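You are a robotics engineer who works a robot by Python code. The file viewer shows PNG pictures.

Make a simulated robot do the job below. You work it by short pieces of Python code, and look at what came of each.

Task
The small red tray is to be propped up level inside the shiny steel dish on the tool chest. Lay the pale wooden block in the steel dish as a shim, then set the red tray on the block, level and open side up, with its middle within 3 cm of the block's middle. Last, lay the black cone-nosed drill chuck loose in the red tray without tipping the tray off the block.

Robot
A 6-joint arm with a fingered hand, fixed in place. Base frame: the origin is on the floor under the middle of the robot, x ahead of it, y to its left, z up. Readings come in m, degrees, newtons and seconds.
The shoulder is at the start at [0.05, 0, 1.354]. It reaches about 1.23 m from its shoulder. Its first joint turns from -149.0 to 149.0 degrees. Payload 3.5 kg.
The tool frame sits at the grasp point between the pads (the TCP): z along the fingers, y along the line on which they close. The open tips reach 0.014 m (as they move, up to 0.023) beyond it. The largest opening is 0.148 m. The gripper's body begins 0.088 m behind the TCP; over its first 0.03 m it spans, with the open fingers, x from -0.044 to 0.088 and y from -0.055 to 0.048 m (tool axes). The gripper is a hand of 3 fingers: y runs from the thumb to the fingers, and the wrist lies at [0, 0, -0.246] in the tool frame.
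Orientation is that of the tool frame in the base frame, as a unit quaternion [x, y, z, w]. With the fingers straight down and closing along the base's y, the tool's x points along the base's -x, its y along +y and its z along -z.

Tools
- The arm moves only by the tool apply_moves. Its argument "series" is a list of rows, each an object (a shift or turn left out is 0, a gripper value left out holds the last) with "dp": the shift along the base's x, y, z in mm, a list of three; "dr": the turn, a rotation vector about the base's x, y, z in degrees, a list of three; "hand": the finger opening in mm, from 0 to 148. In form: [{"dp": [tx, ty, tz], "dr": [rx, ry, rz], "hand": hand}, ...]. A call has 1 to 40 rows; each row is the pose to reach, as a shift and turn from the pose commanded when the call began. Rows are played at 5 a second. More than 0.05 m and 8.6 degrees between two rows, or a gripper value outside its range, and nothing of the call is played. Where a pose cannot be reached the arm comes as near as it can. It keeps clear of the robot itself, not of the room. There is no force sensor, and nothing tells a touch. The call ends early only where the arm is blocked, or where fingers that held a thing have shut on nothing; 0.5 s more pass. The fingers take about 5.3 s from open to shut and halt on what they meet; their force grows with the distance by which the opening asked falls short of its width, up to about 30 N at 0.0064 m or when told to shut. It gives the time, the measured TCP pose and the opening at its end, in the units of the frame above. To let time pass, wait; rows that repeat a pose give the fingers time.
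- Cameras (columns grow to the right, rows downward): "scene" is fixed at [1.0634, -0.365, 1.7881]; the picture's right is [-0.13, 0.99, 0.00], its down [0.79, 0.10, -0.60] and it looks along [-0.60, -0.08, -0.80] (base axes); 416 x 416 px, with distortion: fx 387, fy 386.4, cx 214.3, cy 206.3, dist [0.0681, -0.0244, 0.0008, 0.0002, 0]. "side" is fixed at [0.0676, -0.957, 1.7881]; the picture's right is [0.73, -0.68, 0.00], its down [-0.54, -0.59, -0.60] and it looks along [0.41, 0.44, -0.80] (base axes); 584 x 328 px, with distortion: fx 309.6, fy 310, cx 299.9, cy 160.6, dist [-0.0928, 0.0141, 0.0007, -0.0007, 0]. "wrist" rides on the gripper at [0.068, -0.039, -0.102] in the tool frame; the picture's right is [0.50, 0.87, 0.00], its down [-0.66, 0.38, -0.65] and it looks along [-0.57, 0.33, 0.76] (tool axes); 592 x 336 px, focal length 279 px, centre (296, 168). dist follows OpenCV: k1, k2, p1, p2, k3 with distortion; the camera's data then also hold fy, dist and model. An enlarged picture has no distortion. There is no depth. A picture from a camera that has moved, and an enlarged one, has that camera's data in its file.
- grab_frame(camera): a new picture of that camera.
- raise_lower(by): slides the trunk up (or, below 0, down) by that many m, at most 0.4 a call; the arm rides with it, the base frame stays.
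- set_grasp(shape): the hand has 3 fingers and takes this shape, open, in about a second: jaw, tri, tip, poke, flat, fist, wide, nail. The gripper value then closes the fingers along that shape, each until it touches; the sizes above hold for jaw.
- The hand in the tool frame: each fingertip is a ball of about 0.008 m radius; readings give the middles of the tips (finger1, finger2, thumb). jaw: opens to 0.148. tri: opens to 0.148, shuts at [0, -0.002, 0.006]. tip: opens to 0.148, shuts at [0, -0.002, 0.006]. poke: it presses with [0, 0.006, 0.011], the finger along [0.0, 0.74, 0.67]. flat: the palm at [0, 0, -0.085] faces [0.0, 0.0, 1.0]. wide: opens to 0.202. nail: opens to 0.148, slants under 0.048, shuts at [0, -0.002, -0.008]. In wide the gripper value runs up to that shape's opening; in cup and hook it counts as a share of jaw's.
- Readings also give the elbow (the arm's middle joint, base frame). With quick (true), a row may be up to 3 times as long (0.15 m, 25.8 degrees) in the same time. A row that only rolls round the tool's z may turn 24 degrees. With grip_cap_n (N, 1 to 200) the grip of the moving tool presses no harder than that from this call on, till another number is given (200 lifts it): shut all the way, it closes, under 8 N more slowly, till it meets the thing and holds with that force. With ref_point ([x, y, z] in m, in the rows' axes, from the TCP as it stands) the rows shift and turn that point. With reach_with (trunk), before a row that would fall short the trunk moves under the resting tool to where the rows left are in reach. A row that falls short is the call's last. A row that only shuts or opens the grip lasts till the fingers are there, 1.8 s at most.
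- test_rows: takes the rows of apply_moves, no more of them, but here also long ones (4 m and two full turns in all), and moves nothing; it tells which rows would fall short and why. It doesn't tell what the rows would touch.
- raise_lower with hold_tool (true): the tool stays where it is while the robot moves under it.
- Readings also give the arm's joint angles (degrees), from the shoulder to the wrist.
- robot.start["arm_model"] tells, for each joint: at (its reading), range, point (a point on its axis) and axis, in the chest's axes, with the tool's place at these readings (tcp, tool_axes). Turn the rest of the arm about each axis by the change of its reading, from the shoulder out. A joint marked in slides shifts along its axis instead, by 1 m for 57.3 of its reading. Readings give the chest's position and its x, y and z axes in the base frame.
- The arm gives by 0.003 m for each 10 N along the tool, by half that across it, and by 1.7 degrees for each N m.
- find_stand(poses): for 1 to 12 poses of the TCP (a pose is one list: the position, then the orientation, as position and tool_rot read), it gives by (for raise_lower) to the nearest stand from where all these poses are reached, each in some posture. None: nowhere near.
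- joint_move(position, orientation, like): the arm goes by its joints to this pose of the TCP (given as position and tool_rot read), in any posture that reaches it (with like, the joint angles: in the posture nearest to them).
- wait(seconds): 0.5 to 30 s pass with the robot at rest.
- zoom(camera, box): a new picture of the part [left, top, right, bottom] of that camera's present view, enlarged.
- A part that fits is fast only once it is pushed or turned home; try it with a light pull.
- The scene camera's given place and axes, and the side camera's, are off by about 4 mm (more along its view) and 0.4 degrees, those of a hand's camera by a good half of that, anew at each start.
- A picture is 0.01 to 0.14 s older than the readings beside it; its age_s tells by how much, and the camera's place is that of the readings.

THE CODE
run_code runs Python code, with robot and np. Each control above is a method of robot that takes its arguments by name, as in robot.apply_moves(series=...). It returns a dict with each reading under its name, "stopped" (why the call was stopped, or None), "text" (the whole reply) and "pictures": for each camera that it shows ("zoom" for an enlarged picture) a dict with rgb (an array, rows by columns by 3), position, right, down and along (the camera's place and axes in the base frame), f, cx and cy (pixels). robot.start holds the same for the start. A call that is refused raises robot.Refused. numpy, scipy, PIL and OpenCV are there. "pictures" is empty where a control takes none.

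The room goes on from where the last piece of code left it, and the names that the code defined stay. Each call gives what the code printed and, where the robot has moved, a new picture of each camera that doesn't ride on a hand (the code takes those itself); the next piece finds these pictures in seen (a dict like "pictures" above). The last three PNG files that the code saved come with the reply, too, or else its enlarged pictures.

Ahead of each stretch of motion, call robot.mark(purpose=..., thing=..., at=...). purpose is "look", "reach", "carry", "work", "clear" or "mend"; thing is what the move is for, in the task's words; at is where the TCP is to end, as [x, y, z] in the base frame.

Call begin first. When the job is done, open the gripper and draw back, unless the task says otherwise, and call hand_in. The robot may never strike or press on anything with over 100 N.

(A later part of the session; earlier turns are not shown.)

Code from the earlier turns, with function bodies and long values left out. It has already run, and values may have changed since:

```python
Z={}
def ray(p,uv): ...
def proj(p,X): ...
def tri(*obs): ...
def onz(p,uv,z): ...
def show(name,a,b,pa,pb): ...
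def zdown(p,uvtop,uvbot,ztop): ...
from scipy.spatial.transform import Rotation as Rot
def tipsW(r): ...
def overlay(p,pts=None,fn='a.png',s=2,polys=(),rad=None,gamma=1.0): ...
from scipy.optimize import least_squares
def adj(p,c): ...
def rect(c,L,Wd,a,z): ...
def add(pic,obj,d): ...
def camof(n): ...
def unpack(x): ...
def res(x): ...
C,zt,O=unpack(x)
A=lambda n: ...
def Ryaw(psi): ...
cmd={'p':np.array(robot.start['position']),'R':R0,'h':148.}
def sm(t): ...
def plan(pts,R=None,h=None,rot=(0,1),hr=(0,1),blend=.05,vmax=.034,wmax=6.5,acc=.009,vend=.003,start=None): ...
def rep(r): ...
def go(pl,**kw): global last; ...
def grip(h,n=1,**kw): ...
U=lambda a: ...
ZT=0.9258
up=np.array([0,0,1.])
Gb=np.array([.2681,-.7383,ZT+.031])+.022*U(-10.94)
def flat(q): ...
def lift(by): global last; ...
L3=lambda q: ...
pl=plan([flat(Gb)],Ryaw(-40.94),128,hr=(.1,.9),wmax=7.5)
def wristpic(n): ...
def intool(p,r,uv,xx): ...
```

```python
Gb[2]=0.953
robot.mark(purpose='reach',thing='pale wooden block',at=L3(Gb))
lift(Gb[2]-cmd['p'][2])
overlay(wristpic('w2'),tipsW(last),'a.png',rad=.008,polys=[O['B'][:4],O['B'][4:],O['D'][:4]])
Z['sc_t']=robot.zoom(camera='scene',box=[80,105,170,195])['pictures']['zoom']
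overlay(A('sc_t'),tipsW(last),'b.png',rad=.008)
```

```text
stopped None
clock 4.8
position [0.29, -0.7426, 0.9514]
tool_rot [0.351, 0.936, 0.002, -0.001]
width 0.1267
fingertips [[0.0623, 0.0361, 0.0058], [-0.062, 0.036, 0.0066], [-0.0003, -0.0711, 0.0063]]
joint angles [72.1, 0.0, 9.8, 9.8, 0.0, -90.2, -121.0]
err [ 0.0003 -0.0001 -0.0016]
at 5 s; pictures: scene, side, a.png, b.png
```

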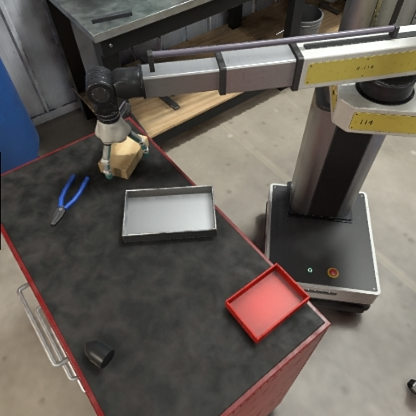

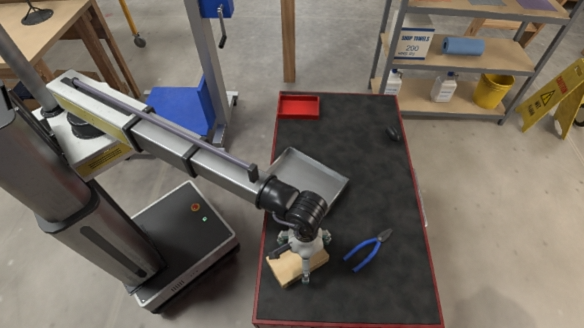

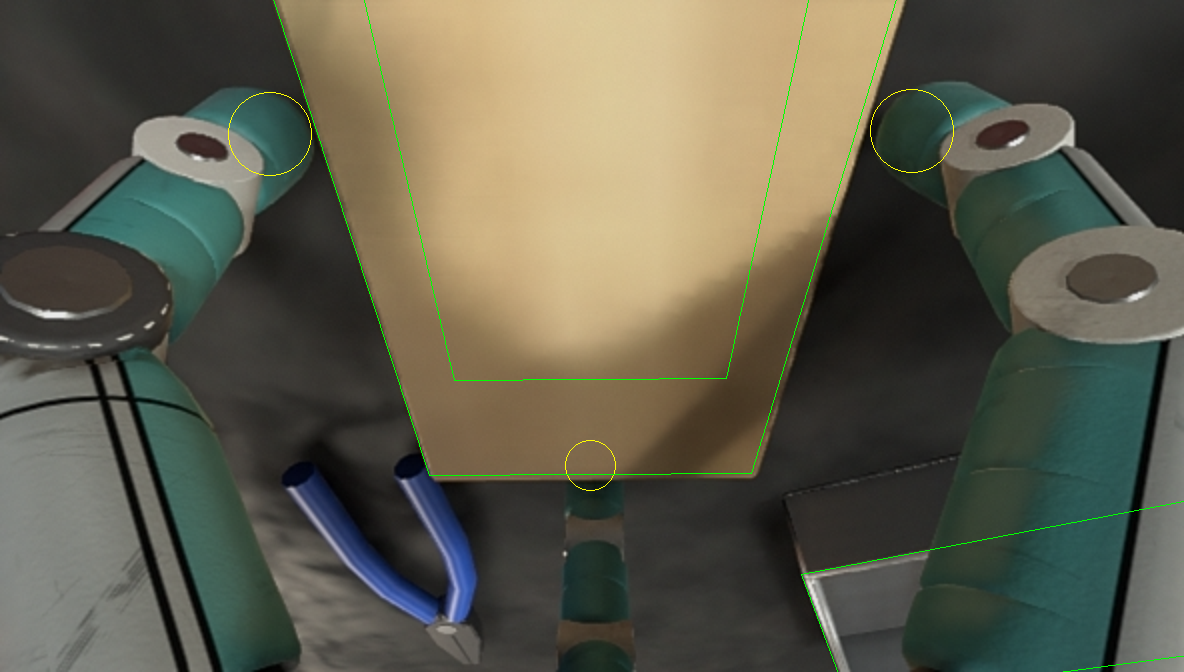

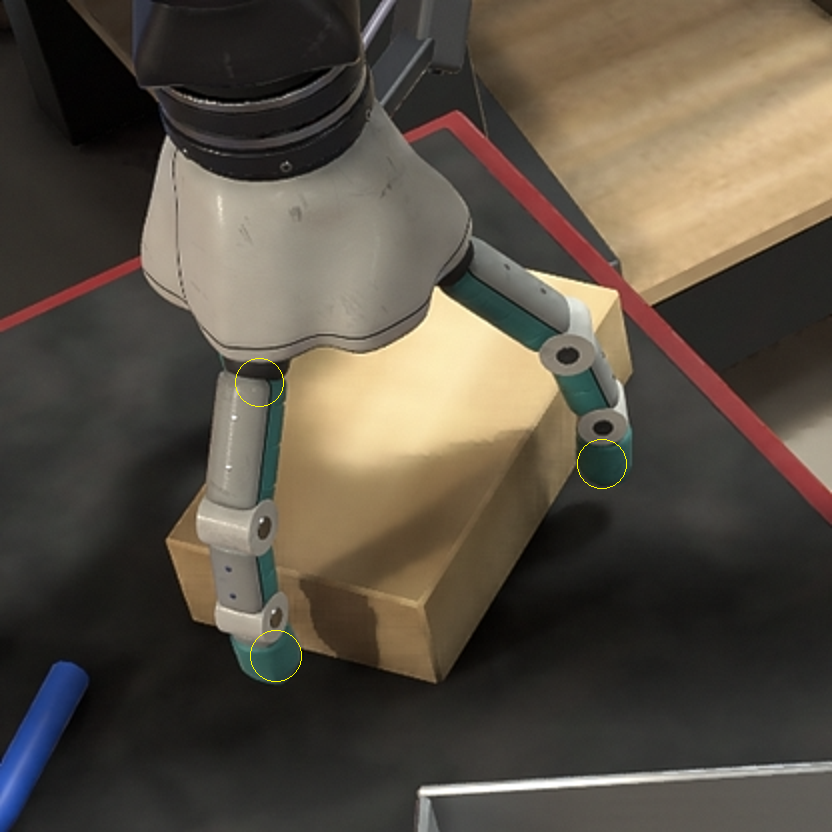

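```python
cmd['p'][2]=last['position'][2]
grip(94,grip_cap_n=22)
rB=last
overlay(wristpic('w3'),tipsW(last),'a.png',rad=.008,polys=[O['B'][:4],O['D'][:4]])
Z['sc_t']=robot.zoom(camera='scene',box=[80,105,170,195])['pictures']['zoom']
overlay(A('sc_t'),tipsW(last),'b.png',rad=.008,polys=[O['B'][:4]])
```

```text
stopped None
clock 6.2
position [0.2903, -0.7413, 0.9526]
tool_rot [0.351, 0.936, 0.002, -0.002]
width 0.092
fingertips [[0.0444, 0.0278, 0.0064], [-0.0429, 0.0229, 0.0066], [0.0007, -0.0597, 0.0061]]
joint angles [72.0, 0.0, 9.8, 9.8, -0.1, -90.3, -121.0]
err [0.0006 0.0012 0.0012] [ 0.295   0.1346 -0.1721]
at 6 s; pictures: scene, side, a.png, b.png
```

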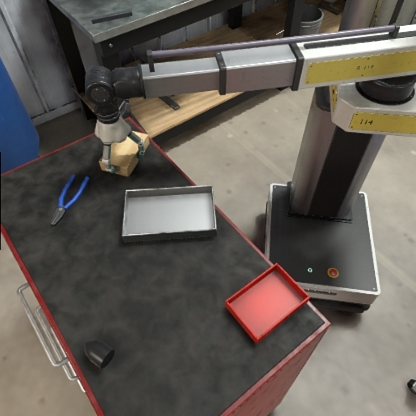

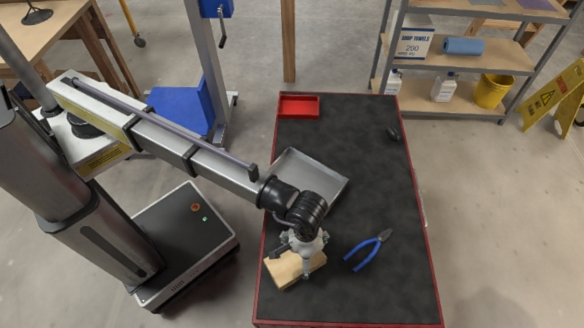

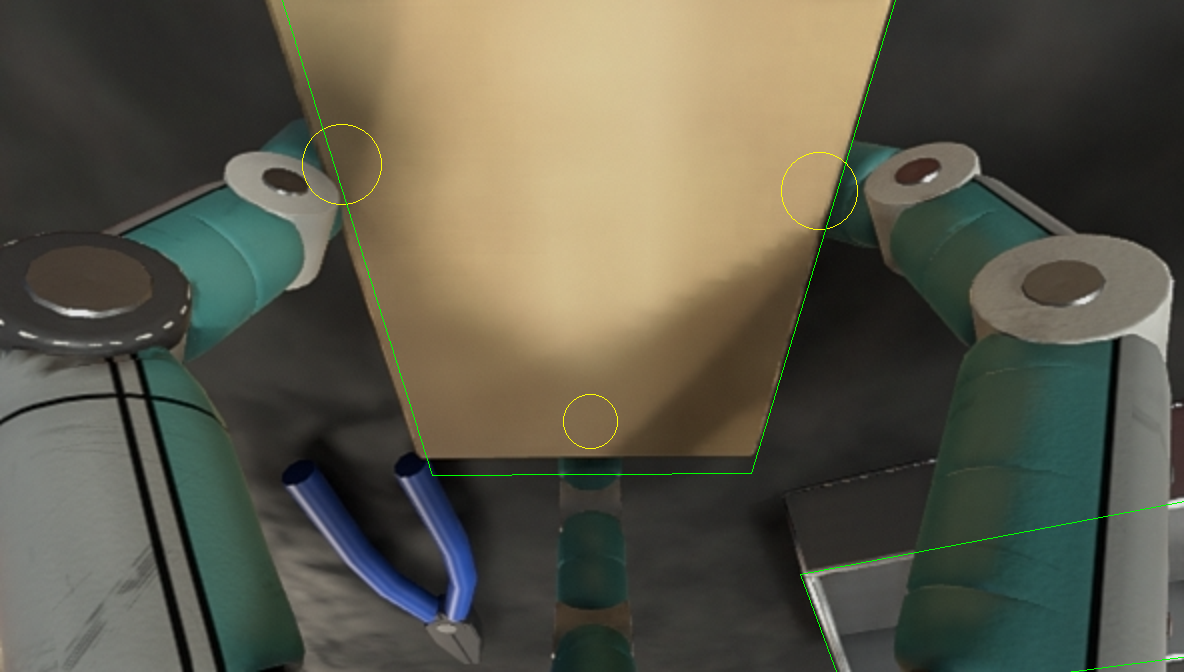

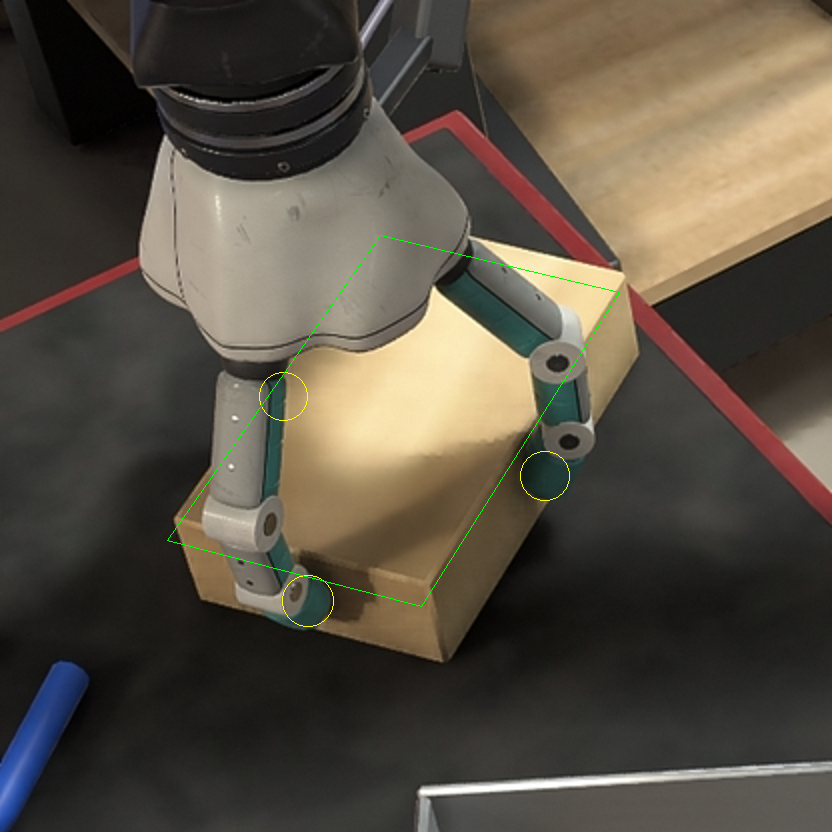

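```python
g=robot.grab_frame(camera='wrist');print(g['text'])
Z['si_t']=robot.zoom(camera='side',box=[258,220,338,300])['pictures']['zoom']
p=A('w3');zb=.9621
for uv in [(418,459),(755,456),(266,0),(894,0)]: print('w3',onz(p,np.array(uv)/2-.5,zb))
p=A('w2')
for uv in [(430,480),(758,477),(274,0),(906,0)]: print('w2',onz(p,np.array(uv)/2-.5,zb))
p=A('sc_t')
for uv in [(174,518),(428,583),(624,272)]: print('sc',onz(p,np.array(uv)/2-.5,zb))
print(O['B'][:4]);print(tipsW(last))
overlay(A('si_t'),tipsW(last),'a.png',rad=.008,polys=[O['B'][:4]])
```

```text
taken
w3 [ 0.3248 -0.7966  0.9621]
w3 [ 0.3414 -0.7082  0.9621]
w3 [ 0.2205 -0.7763  0.9621]
w3 [ 0.2379 -0.688   0.9621]
w2 [ 0.3344 -0.7962  0.9621]
w2 [ 0.3513 -0.7075  0.9621]
w2 [ 0.2219 -0.7741  0.9621]
w2 [ 0.2392 -0.6865  0.9621]
sc [ 0.3228 -0.7965  0.9621]
sc [ 0.3396 -0.7099  0.9621]
sc [ 0.1939 -0.6818  0.9621]
[[ 0.1869 -0.7674  0.9621]
 [ 0.2036 -0.6811  0.9621]
 [ 0.3492 -0.7092  0.9621]
 [ 0.3325 -0.7955  0.9621]]
[[ 0.2751 -0.6911  0.9465]
 [ 0.3377 -0.7522  0.9458]
 [ 0.2505 -0.7858  0.9464]]
at 6 s; pictures: a.png
```

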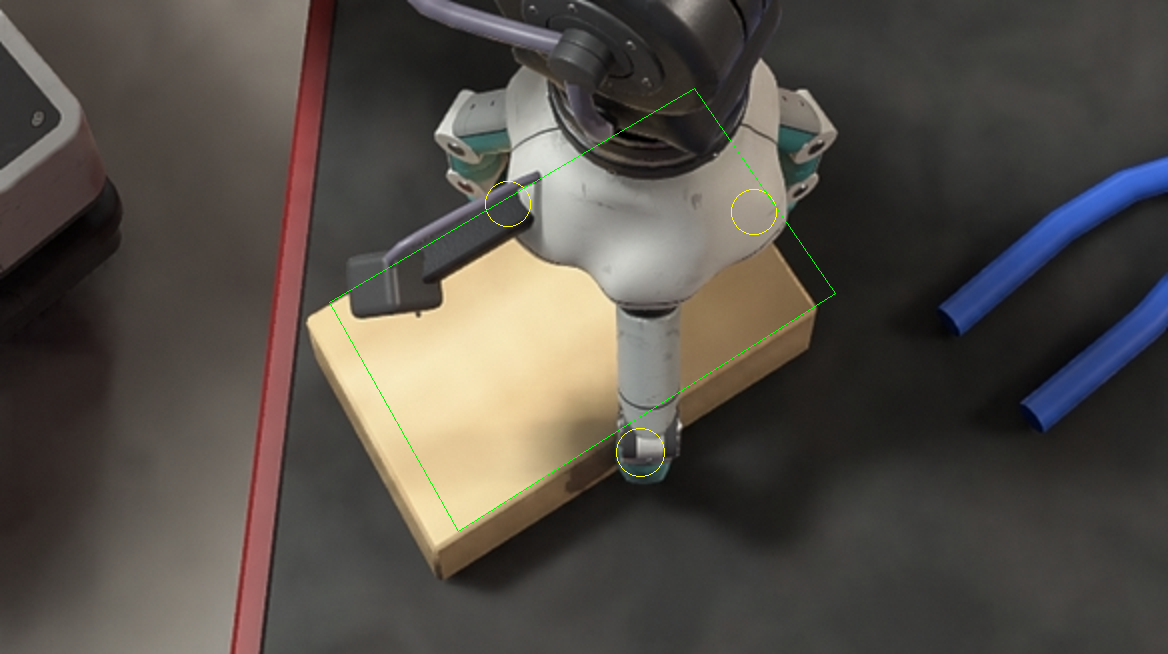

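```python
Dc=np.array([.4659,-.5599,0])
Pb=Dc+.031*U(-78.18)+.956*up
robot.mark(purpose='carry',thing='pale wooden block',at=L3(Pb))
Bnow=O['B']+np.array([-.0097,-.0008,0])
toT=lambda r,X:Rot.from_quat(r['tool_rot']).inv().apply(X-np.array(r['position']))
toW=lambda r,X:Rot.from_quat(r['tool_rot']).apply(X)+np.array(r['position'])
Bt=toT(rB,Bnow)
lift(.065)
Bw=toW(last,Bt)
overlay(wristpic('w4'),tipsW(last),'a.png',rad=.008,polys=[Bw[:4],O['D'][:4]])
def zoomat(cam,X,half,n=None):
    u,v=proj(robot.start['pictures'][cam],X)[0];H,W=robot.start['pictures'][cam]['rgb'].shape[:2]
    n=n or cam[:2]+'_t'
    Z[n]=robot.zoom(camera=cam,box=[int(max(0,u-half)),int(max(0,v-half)),int(min(W,u+half)),int(min(H,v+half))])['pictures']['zoom'];return A(n)
overlay(zoomat('scene',Bw.mean(0),42),None,'b.png',polys=[Bw[:4],Bw[4:]])
overlay(zoomat('side',Bw.mean(0),40),None,'c.png',polys=[Bw[:4],Bw[4:]])
```

```text
stopped the held thing left the tool; the commanded pose is now the measured one
clock 7.5
position [0.291, -0.7429, 0.9914]
tool_rot [0.351, 0.936, 0.002, -0.001]
width 0.0926
fingertips [[0.0467, 0.0268, 0.0052], [-0.0479, 0.0269, 0.006], [-0.0003, -0.0544, 0.006]]
joint angles [72.1, 0.0, 9.8, 9.8, 0.0, -90.2, -121.0]
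err [ 0.0013 -0.0004 -0.025 ]
at 7 s; pictures: scene, side, a.png, b.png, c.png
```

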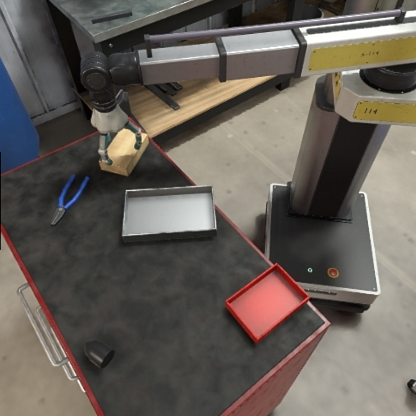

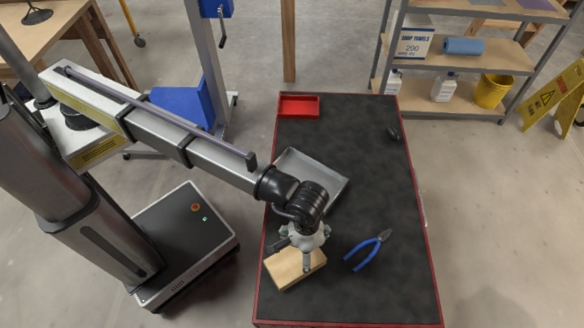

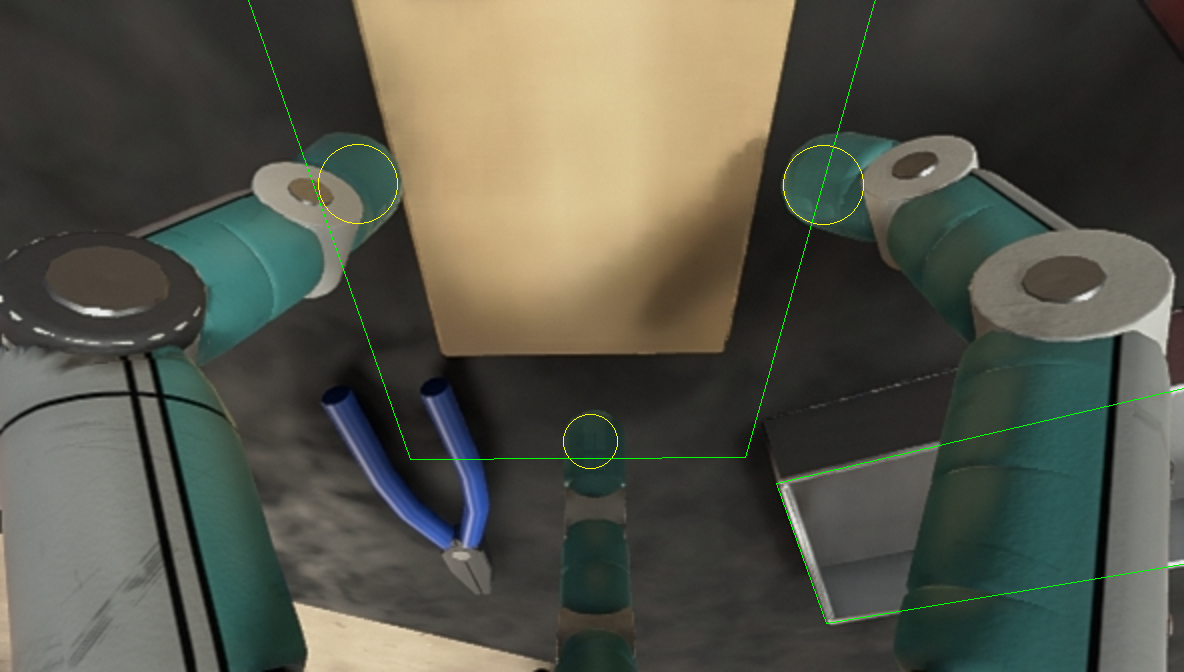

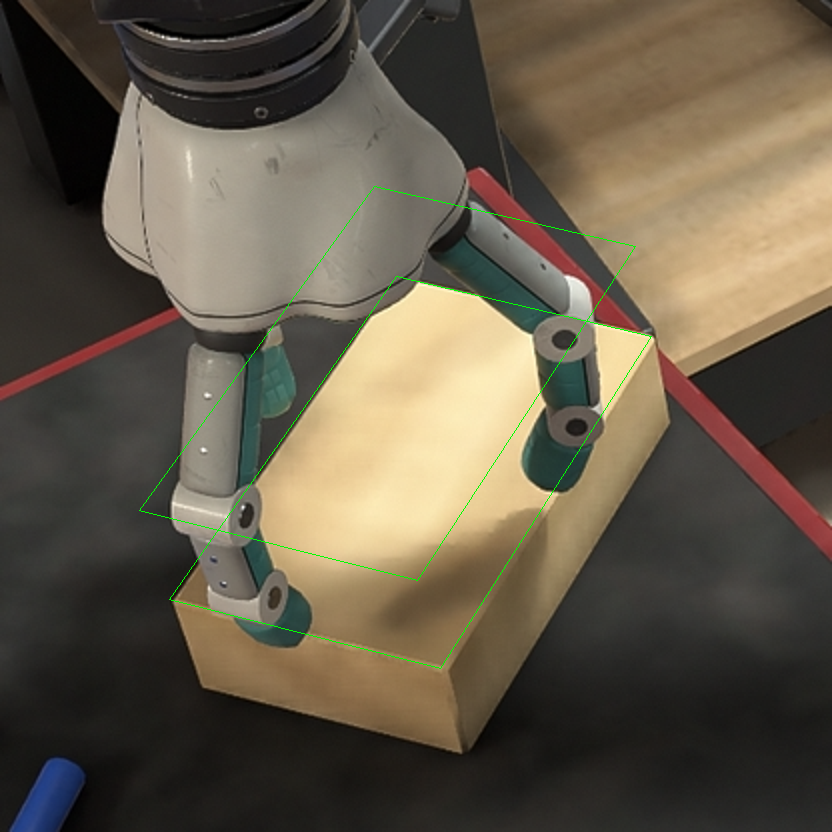

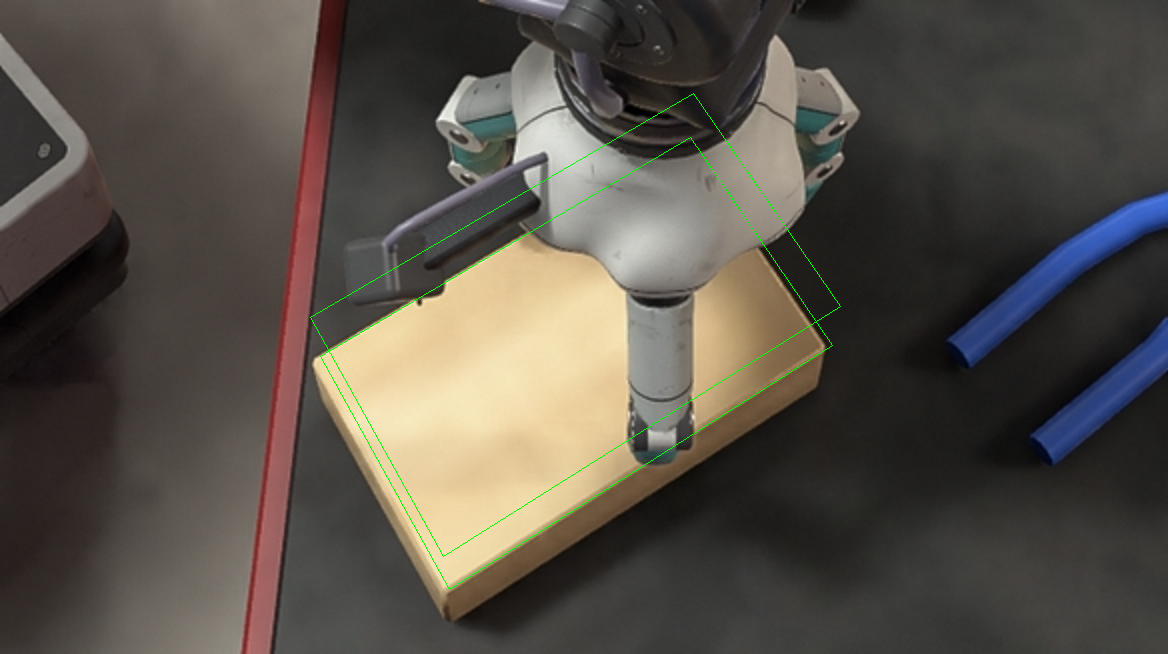

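```python
def sync(r):
    cmd['p']=np.array(r['position']);cmd['R']=Rot.from_quat(r['tool_rot'])
sync(last)
def fitrect(obs,x0,L,Wd,z,zlow=None,free_z=False):
    def f(x):
        zz=x[3] if free_z else z
        P=np.r_[rect(x[:2],L,Wd,np.radians(x[2]),zz),rect(x[:2],L,Wd,np.radians(x[2]),zz-(z-(zlow or z)))]
        return np.concatenate([proj(p,P[i])[0]-(np.array(uv)/2-.5) for p,i,uv in obs])
    s=least_squares(f,list(x0)+([z] if free_z else []),x_scale=[.001,.001,.5]+([.001] if free_z else []));print('fit',s.x,np.round(s.fun,1));return s.x
xb=fitrect([(A('sc_t'),3,(172,600)),(A('sc_t'),2,(445,669)),(A('sc_t'),1,(654,337)),(A('si_t'),1,(314,362)),(A('si_t'),0,(443,592)),(A('si_t'),3,(824,352)),(A('w4'),3,(441,356)),(A('w4'),2,(726,352))],[.258,-.739,-11],.1483,.088,.9621)
print(last['text'])
```

```text
fit [  0.2571  -0.7401 -10.8398] [ 1.7  0.6  0.9  0.5  1.2  0.2  0.5 -0.3  0.7  1.2  1.  -0.6 -0.4 -1.1
 -2.1 -0.2]
clock: 7.5
position: [0.291, -0.7429, 0.9914]
tool_rot: [0.351, 0.936, 0.002, -0.001]
width: 0.0926
shape: jaw
fingertips: [[0.0467, 0.0268, 0.0052], [-0.0479, 0.0269, 0.006], [-0.0003, -0.0544, 0.006]]
joint angles: [72.1, 0.0, 9.8, 9.8, 0.0, -90.2, -121.0]
elbow: [0.2595, -0.6509, 1.2401]
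trunk travel left (down, up): [-0.753, 0.217]
chest position: [0.0002, 0.0009, 1.2378]
chest axes: [[1.0, 0.0, 0.0], [0.0, 1.0, 0.0001], [0.0, -0.0001, 1.0]]
stopped: the held thing left the tool; the commanded pose is now the measured one
at 7 s; pictures: none, as the robot has not moved
```

```python
Bc=np.array([xb[0],xb[1],0]);ab=xb[2]
Bnow=np.r_[rect(xb[:2],.1483,.088,np.radians(ab),.9621),rect(xb[:2],.1483,.088,np.radians(ab),ZT)]
Gb=Bc+.0175*U(ab+90)+.9505*up
robot.mark(purpose='mend',thing='pale wooden block',at=L3(Gb))
pl=plan([flat(Gb)],Ryaw(ab),148,hr=(-1,0),wmax=4.5)
print(len(pl[0]))
go(pl)
overlay(wristpic('w5'),tipsW(last)*[1,1,0]+.9621*up,'a.png',rad=.008,polys=[Bnow[:4],O['D'][:4]])
tw=tipsW(last)-Bc
print('along',tw@U(ab),'across',tw@U(ab+90))
```

```text
8
stopped None
clock 9.5
position [0.2589, -0.7219, 0.9926]
tool_rot [0.096, 0.995, 0.0, -0.001]
width 0.1475
fingertips [[0.0711, 0.0404, 0.0067], [-0.0708, 0.0412, 0.0044], [0.0006, -0.0824, 0.0066]]
joint angles [73.8, 0.0, 8.9, 8.9, 0.0, -90.2, -152.8]
err [-0.0015  0.001   0.0012] [ 0.0108  0.1141 -0.1821]
along [-0.0726  0.0693 -0.0025] across [ 0.0588  0.0592 -0.0642]
at 9 s; pictures: scene, side, a.png
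```

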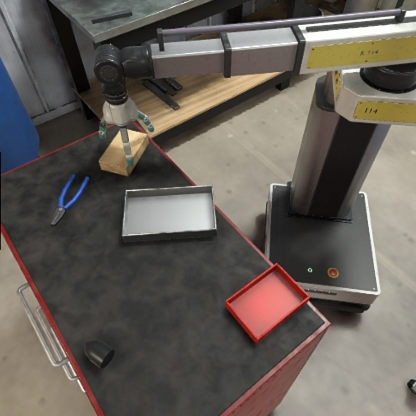

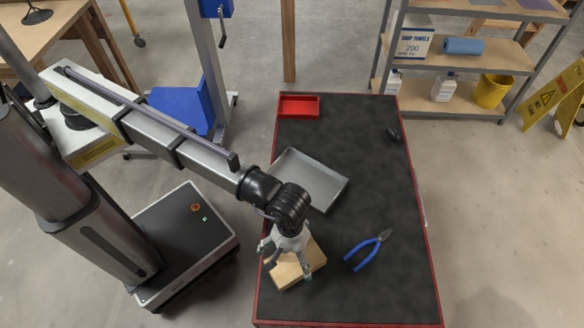

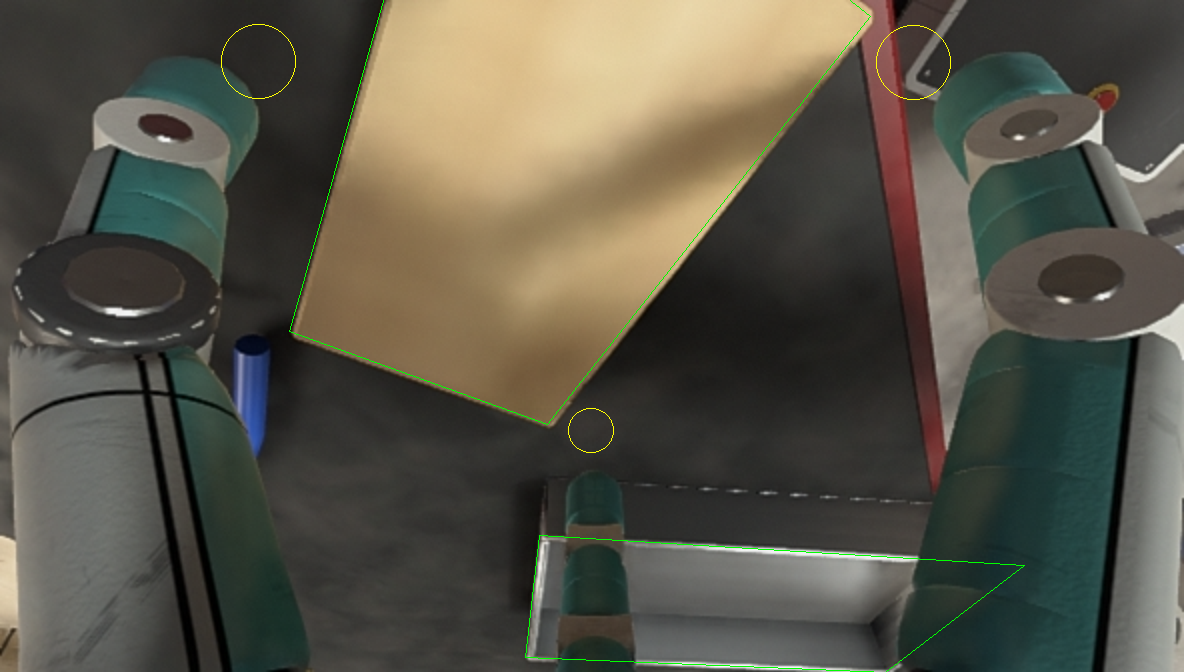

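```python
lift(-.041)
grip(0,grip_cap_n=25)
rB=last
tw=tipsW(last)-Bc
print('along',tw@U(ab),'across',tw@U(ab+90),'z',tw[:,2])
overlay(wristpic('w6'),tipsW(last),'a.png',rad=.008,polys=[Bnow[:4],O['D'][:4]])
overlay(zoomat('scene',Bnow.mean(0),42),tipsW(last),'b.png',rad=.008,polys=[Bnow[:4]])
overlay(zoomat('side',Bnow.mean(0),40),tipsW(last),'c.png',rad=.008,polys=[Bnow[:4]])
```

```text
stopped None
clock 10.6
position [0.259, -0.7221, 0.9515]
tool_rot [0.097, 0.995, 0.0, -0.001]
width 0.1475
fingertips [[0.0711, 0.0404, 0.0067], [-0.0708, 0.0412, 0.0044], [0.0006, -0.0824, 0.0066]]
joint angles [73.8, 0.0, 8.9, 8.9, -0.1, -90.2, -152.7]
err [-0.0014  0.0008  0.0011]
stopped None
clock 13.7
position [0.2592, -0.7218, 0.9518]
tool_rot [0.093, 0.996, 0.002, 0.001]
width 0.0864
fingertips [[0.0348, 0.0303, 0.0061], [-0.0318, 0.0296, 0.0055], [0.0, -0.0704, 0.0059]]
joint angles [73.8, 0.0, 8.9, 8.9, 0.1, -90.2, -153.1]
err [-0.0012  0.0011  0.0014] [ 0.2173 -0.1357  0.171 ]
along [-0.0362  0.0304 -0.0011] across [ 0.0486  0.0481 -0.052 ] z [0.9458 0.9465 0.9456]
at 14 s; pictures: scene, side, a.png, b.png, c.png
```

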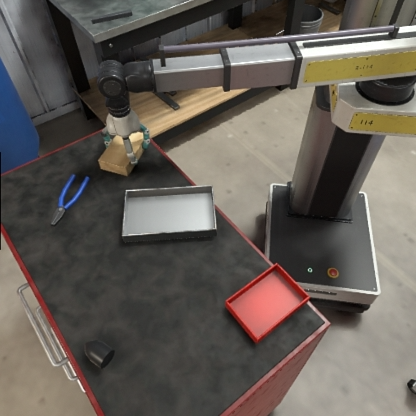

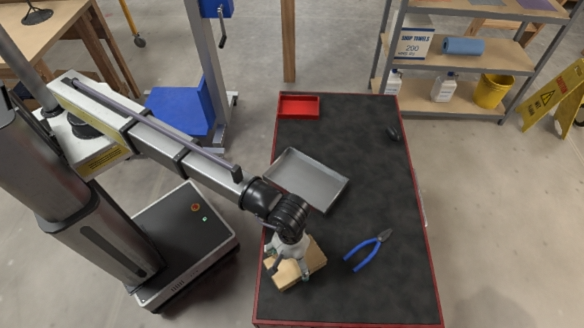

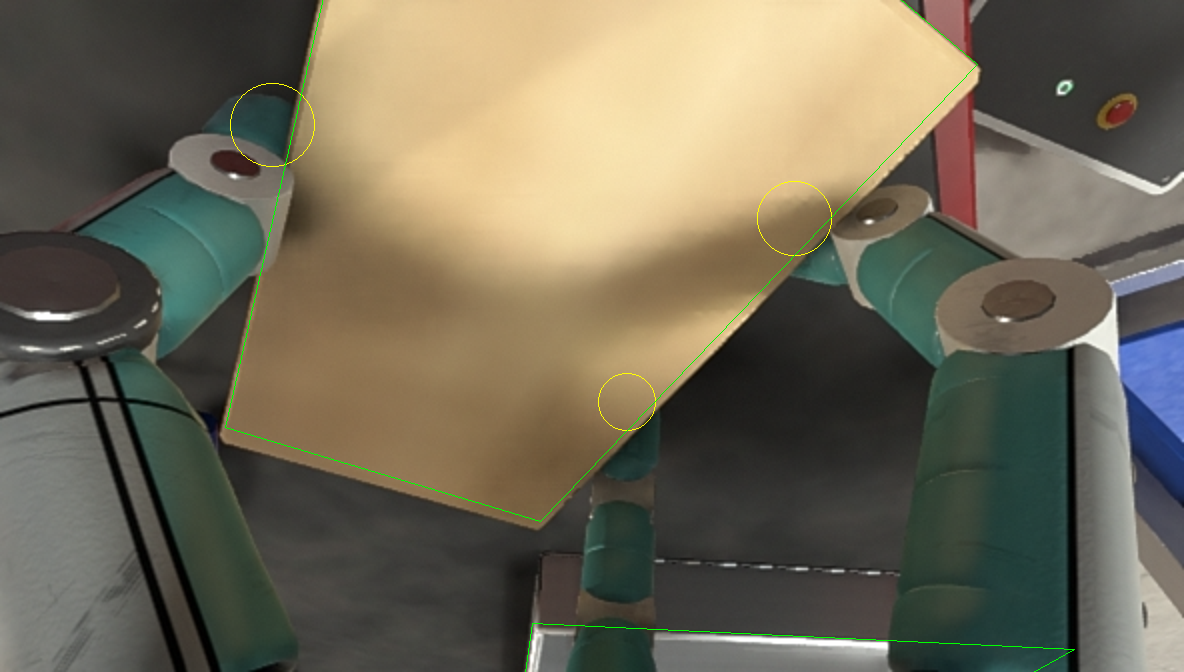

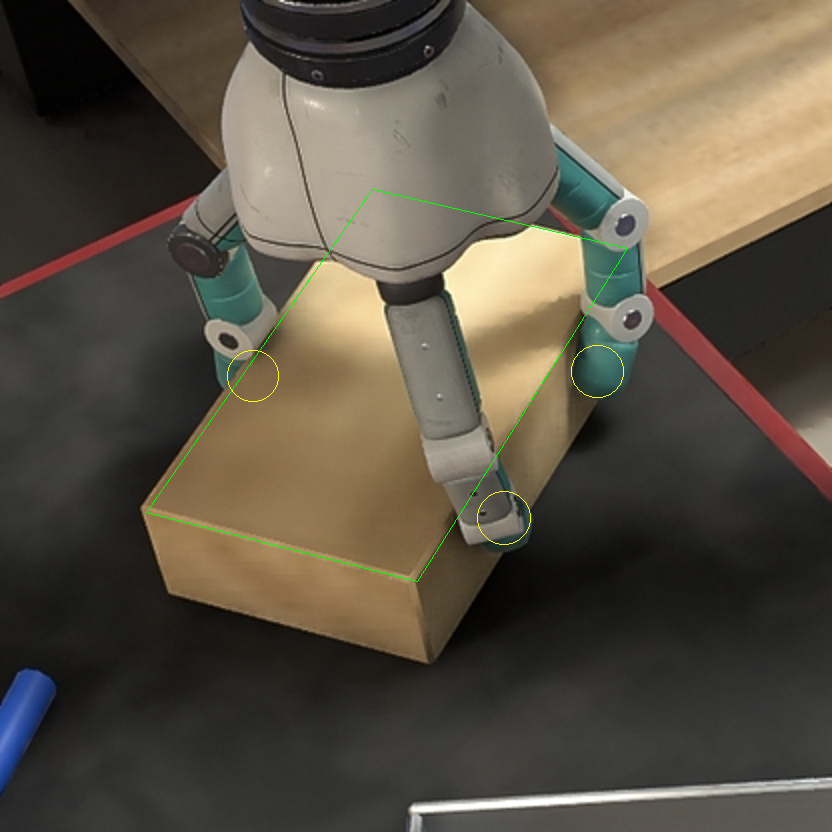

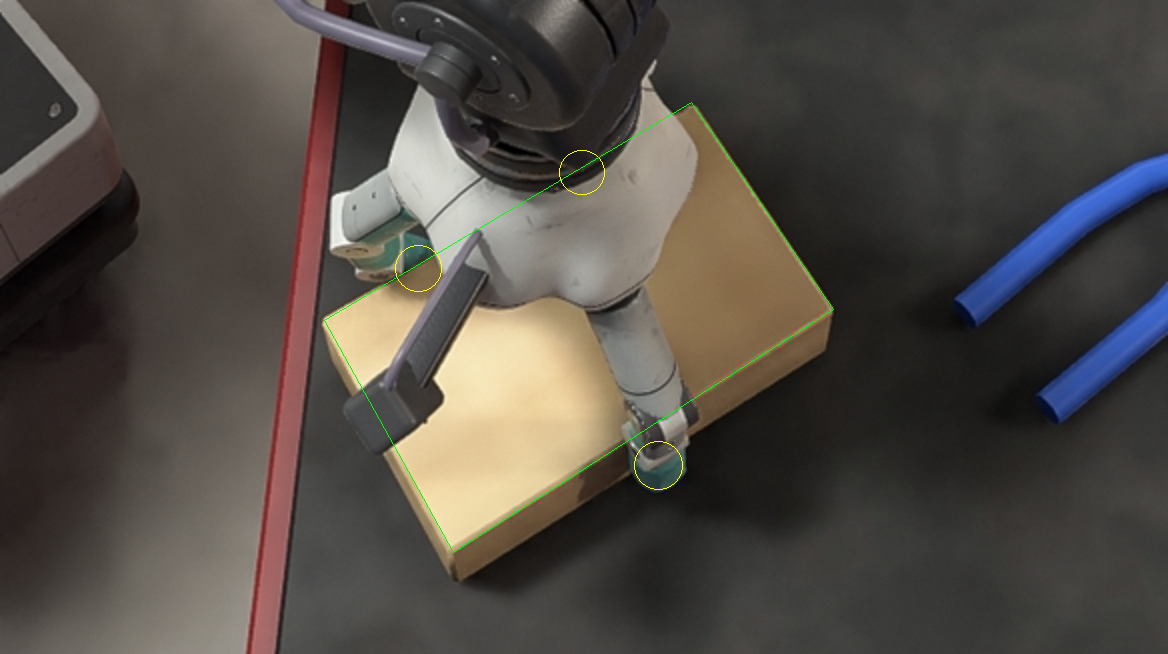

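```python
xb=fitrect([(A('sc_t'),3,(142,508)),(A('sc_t'),2,(412,582)),(A('si_t'),1,(323,323)),(A('si_t'),0,(452,554)),(A('si_t'),3,(832,314)),(A('w6'),3,(221,439)),(A('w6'),2,(538,529)),(A('w6'),1,(980,70))],[.258,-.739,-11],.1483,.088,.9621,free_z=True)
Bnow=np.r_[rect(xb[:2],.1483,.088,np.radians(xb[2]),.9625),rect(xb[:2],.1483,.088,np.radians(xb[2]),ZT)]
Bt=toT(rB,Bnow);print(Bt.mean(0))
Pb=Dc+.019*U(11.82)+.955*up
robot.mark(purpose='carry',thing='pale wooden block',at=L3(Pb))
lift(.015)
Bw=toW(last,Bt)
overlay(wristpic('w7'),tipsW(last),'a.png',rad=.008,polys=[Bw[:4],O['D'][:4]])
overlay(zoomat('scene',Bw.mean(0),42),None,'b.png',polys=[Bw[:4],Bw[4:]])
```

```text
fit [  0.2573  -0.7407 -10.8952   0.964 ] [ 0.3  0.1  1.1 -2.4  1.3 -2.1  1.2 -1.3  1.7 -2.6 -1.2 -2.9 -0.1 -1.1
  0.3 -0.6]
[-0.0016 -0.0189  0.0076]
stopped None
clock 14.5
position [0.2605, -0.7213, 0.9653]
tool_rot [0.093, 0.996, 0.0, 0.0]
width 0.086
fingertips [[0.0353, 0.028, 0.007], [-0.0317, 0.0278, 0.006], [-0.0007, -0.0716, 0.0047]]
joint angles [73.8, 0.0, 8.9, 8.9, 0.0, -90.0, -153.2]
err [ 0.0001  0.0016 -0.0001]
at 14 s; pictures: scene, side, a.png, b.png
```

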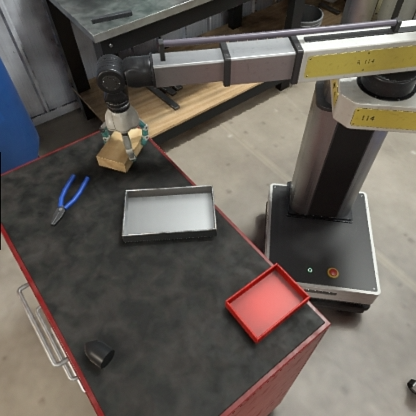

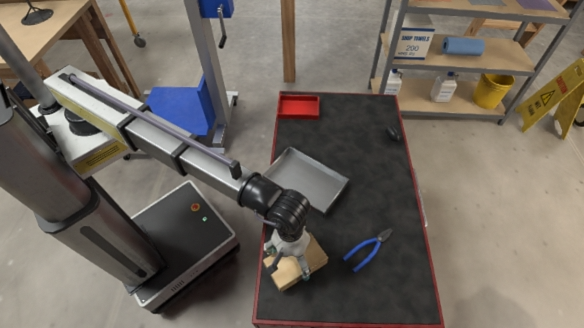

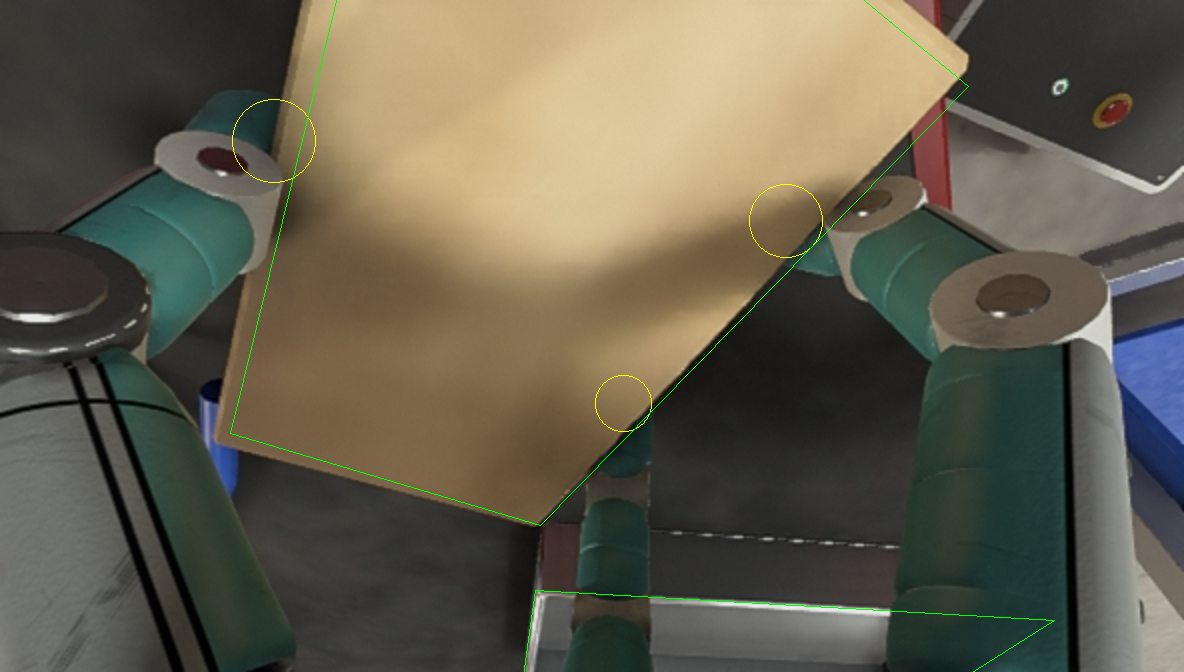

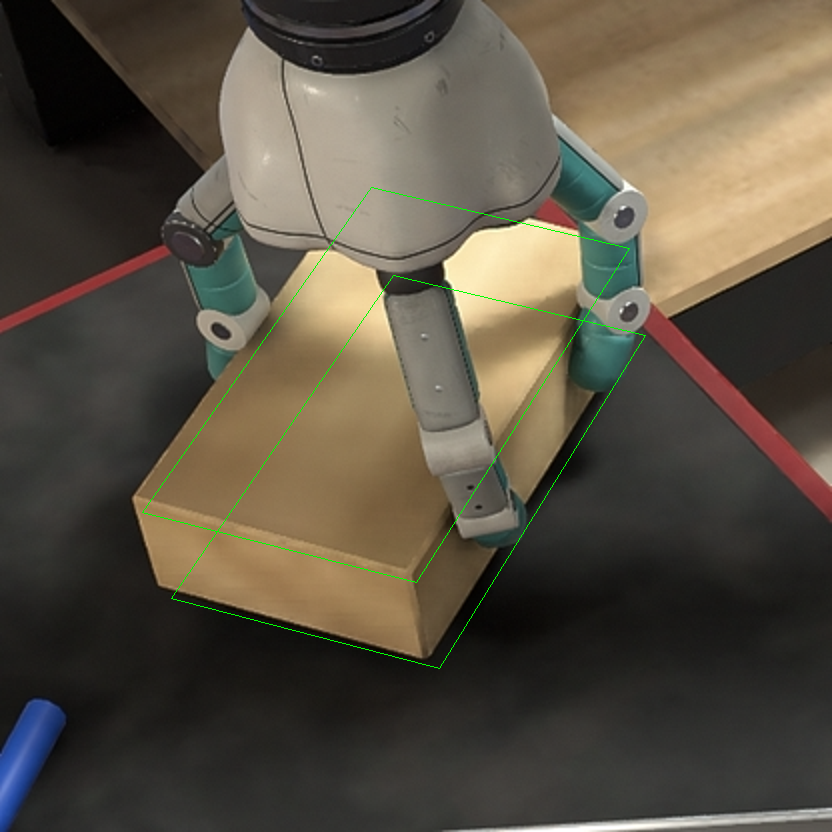

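```python
lift(.05)
Bt=Bt+[0,-.002,0]
Bw=toW(last,Bt)
overlay(wristpic('w8'),tipsW(last),'a.png',rad=.008,polys=[Bw[:4],O['D'][:4]])
overlay(zoomat('scene',Bw.mean(0),42),Bw,'b.png')
overlay(zoomat('side',Bw.mean(0),40),Bw,'c.png')
```

```text
stopped None
clock 15.7
position [0.2599, -0.7224, 1.0158]
tool_rot [0.093, 0.996, 0.0, 0.0]
width 0.0828
fingertips [[0.031, 0.0297, 0.0054], [-0.0282, 0.0303, 0.005], [-0.0006, -0.0697, 0.0057]]
joint angles [73.8, 0.0, 8.9, 8.9, 0.0, -89.9, -153.2]
err [-0.0005  0.0005  0.0004]
at 16 s; pictures: scene, side, a.png, b.png, c.png
```

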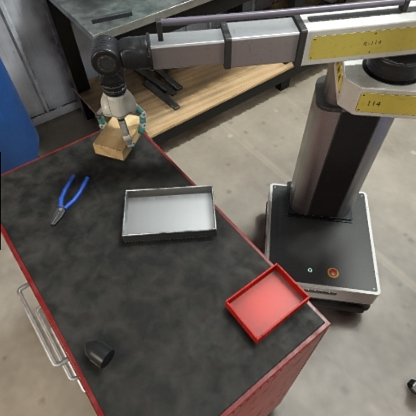

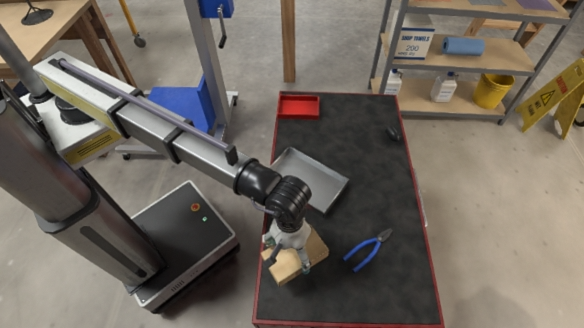

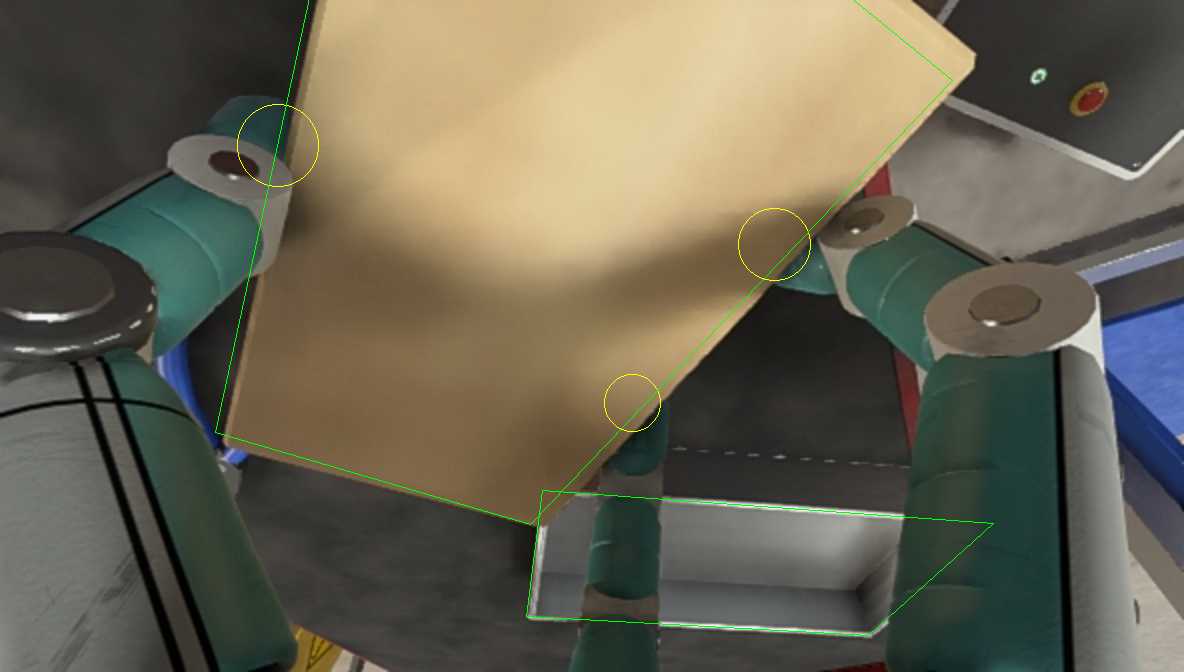

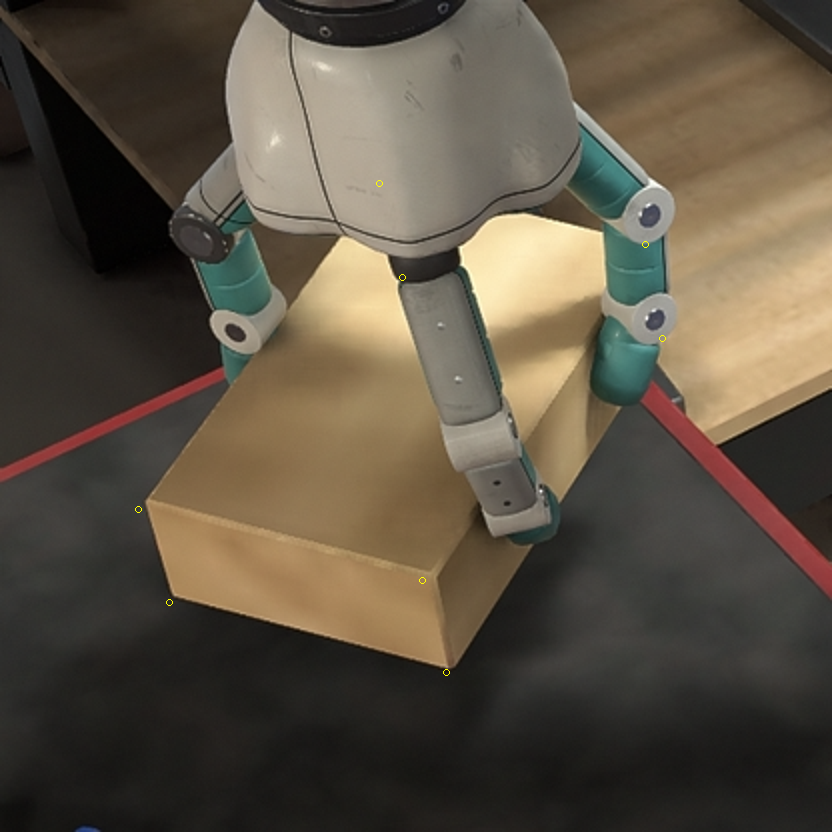

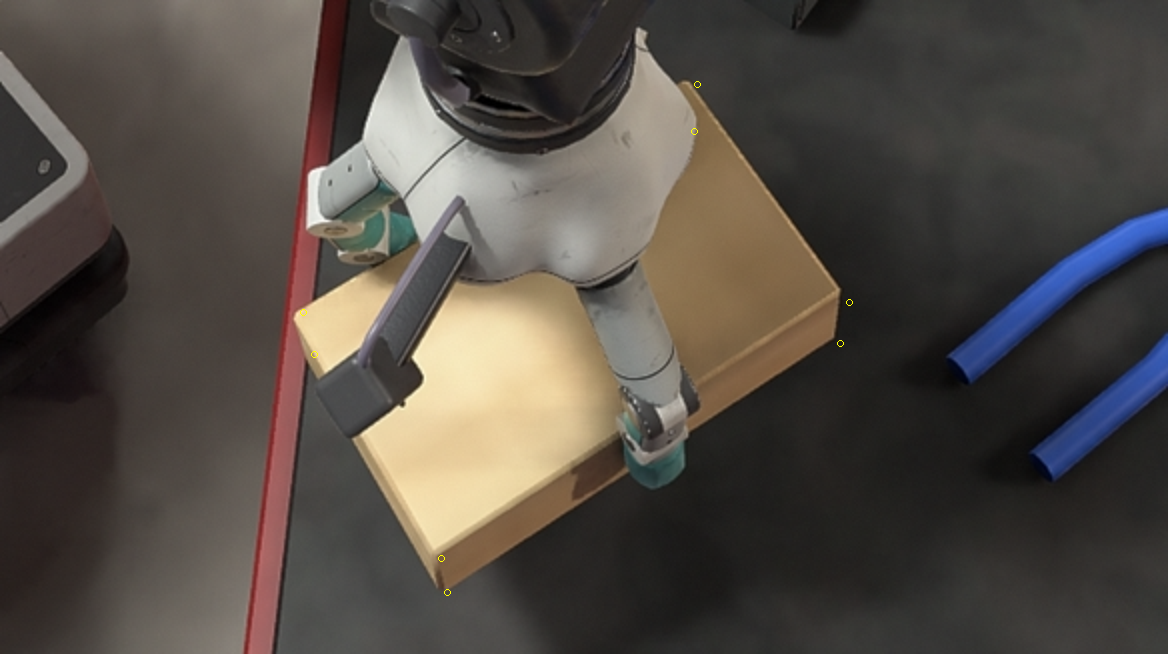

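```python
def box(L,Wd,H): return np.r_[rect((0,0),L,Wd,0,H/2),rect((0,0),L,Wd,0,-H/2)]
def fitbox(obs,c0,a0,dims):
    M=box(*dims)
    P=lambda x:Rot.from_euler('ZYX',x[3:],degrees=True).apply(M)+x[:3]
    f=lambda x:np.concatenate([proj(p,P(x)[i])[0]-(np.array(uv)/2-.5) for p,i,uv in obs])
    s=least_squares(f,[*c0,a0,0,0],x_scale=[.001]*3+[.5]*3);print('fit',s.x,np.round(s.fun,1));return s.x,P(s.x)
BD=(.1483,.0885,.0372)
a,b,c=A('sc_t'),A('si_t'),A('w8')
xx,Bw=fitbox([(a,3,(146,501)),(a,2,(432,573)),(a,7,(174,597)),(a,6,(452,669)),(b,1,(293,316)),(b,0,(436,552)),(b,3,(841,289)),(b,2,(686,80)),(b,4,(443,592)),(b,7,(834,337)),(c,3,(225,444)),(c,2,(541,528)),(c,1,(978,59))],Bw.mean(0),-11,BD)
Bt=toT(last,Bw);print(Bt.mean(0))
Rn=Ryaw(ab+(-78.18-xx[3]))
Pb=Dc-Rn.apply(Bt.mean(0))*[1,1,0]+.954*up
robot.mark(purpose='carry',thing='pale wooden block',at=L3(Pb))
pl=plan([flat(Pb)],Rn,acc=.007);print(len(pl[0]),robot.test_rows(series=pl[0])['text'])
go(pl)
Bw=toW(last,Bt)
overlay(wristpic('w9'),tipsW(last),'a.png',rad=.008,polys=[Bw[:4],O['D'][:4]])
overlay(zoomat('scene',Bw.mean(0)-.02*up,60),Bw,'b.png',polys=[O['D'][:4]])
overlay(zoomat('side',Bw.mean(0)-.02*up,45),Bw,'c.png',polys=[O['D'][:4]])
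```

```text
fit [ 0.2557 -0.7416  1.01   -9.8886 -0.1388 -1.7107] [ 0.5 -0.7  2.6 -0.   0.7 -1.8  3.  -1.4  0.6 -0.3  0.2  2.8  0.1  2.1
 -0.8  0.1  0.9  1.6  0.2  0.5 -1.7  0.   1.6 -0.6 -1.6  3.5]
[ 0.0006 -0.0197  0.0058]
17 every row is in reach
fingertips at the last pose, as now bent (base frame): [[0.508, -0.519, 1.01], [0.519, -0.577, 1.011], [0.417, -0.569, 1.011]]
stopped None
clock 19.7
position [0.4849, -0.5556, 1.0167]
tool_rot [0.638, 0.77, 0.002, 0.0]
width 0.0823
fingertips [[0.0315, 0.0286, 0.0064], [-0.0289, 0.0295, 0.0054], [0.0001, -0.0708, 0.0044]]
joint angles [52.0, 0.0, 7.6, 7.6, 0.2, -90.0, -62.9]
err [-0.0004  0.0012  0.0013] [ 0.1767 -0.146  -0.1571]
at 20 s; pictures: scene, side, a.png, b.png, c.png
```

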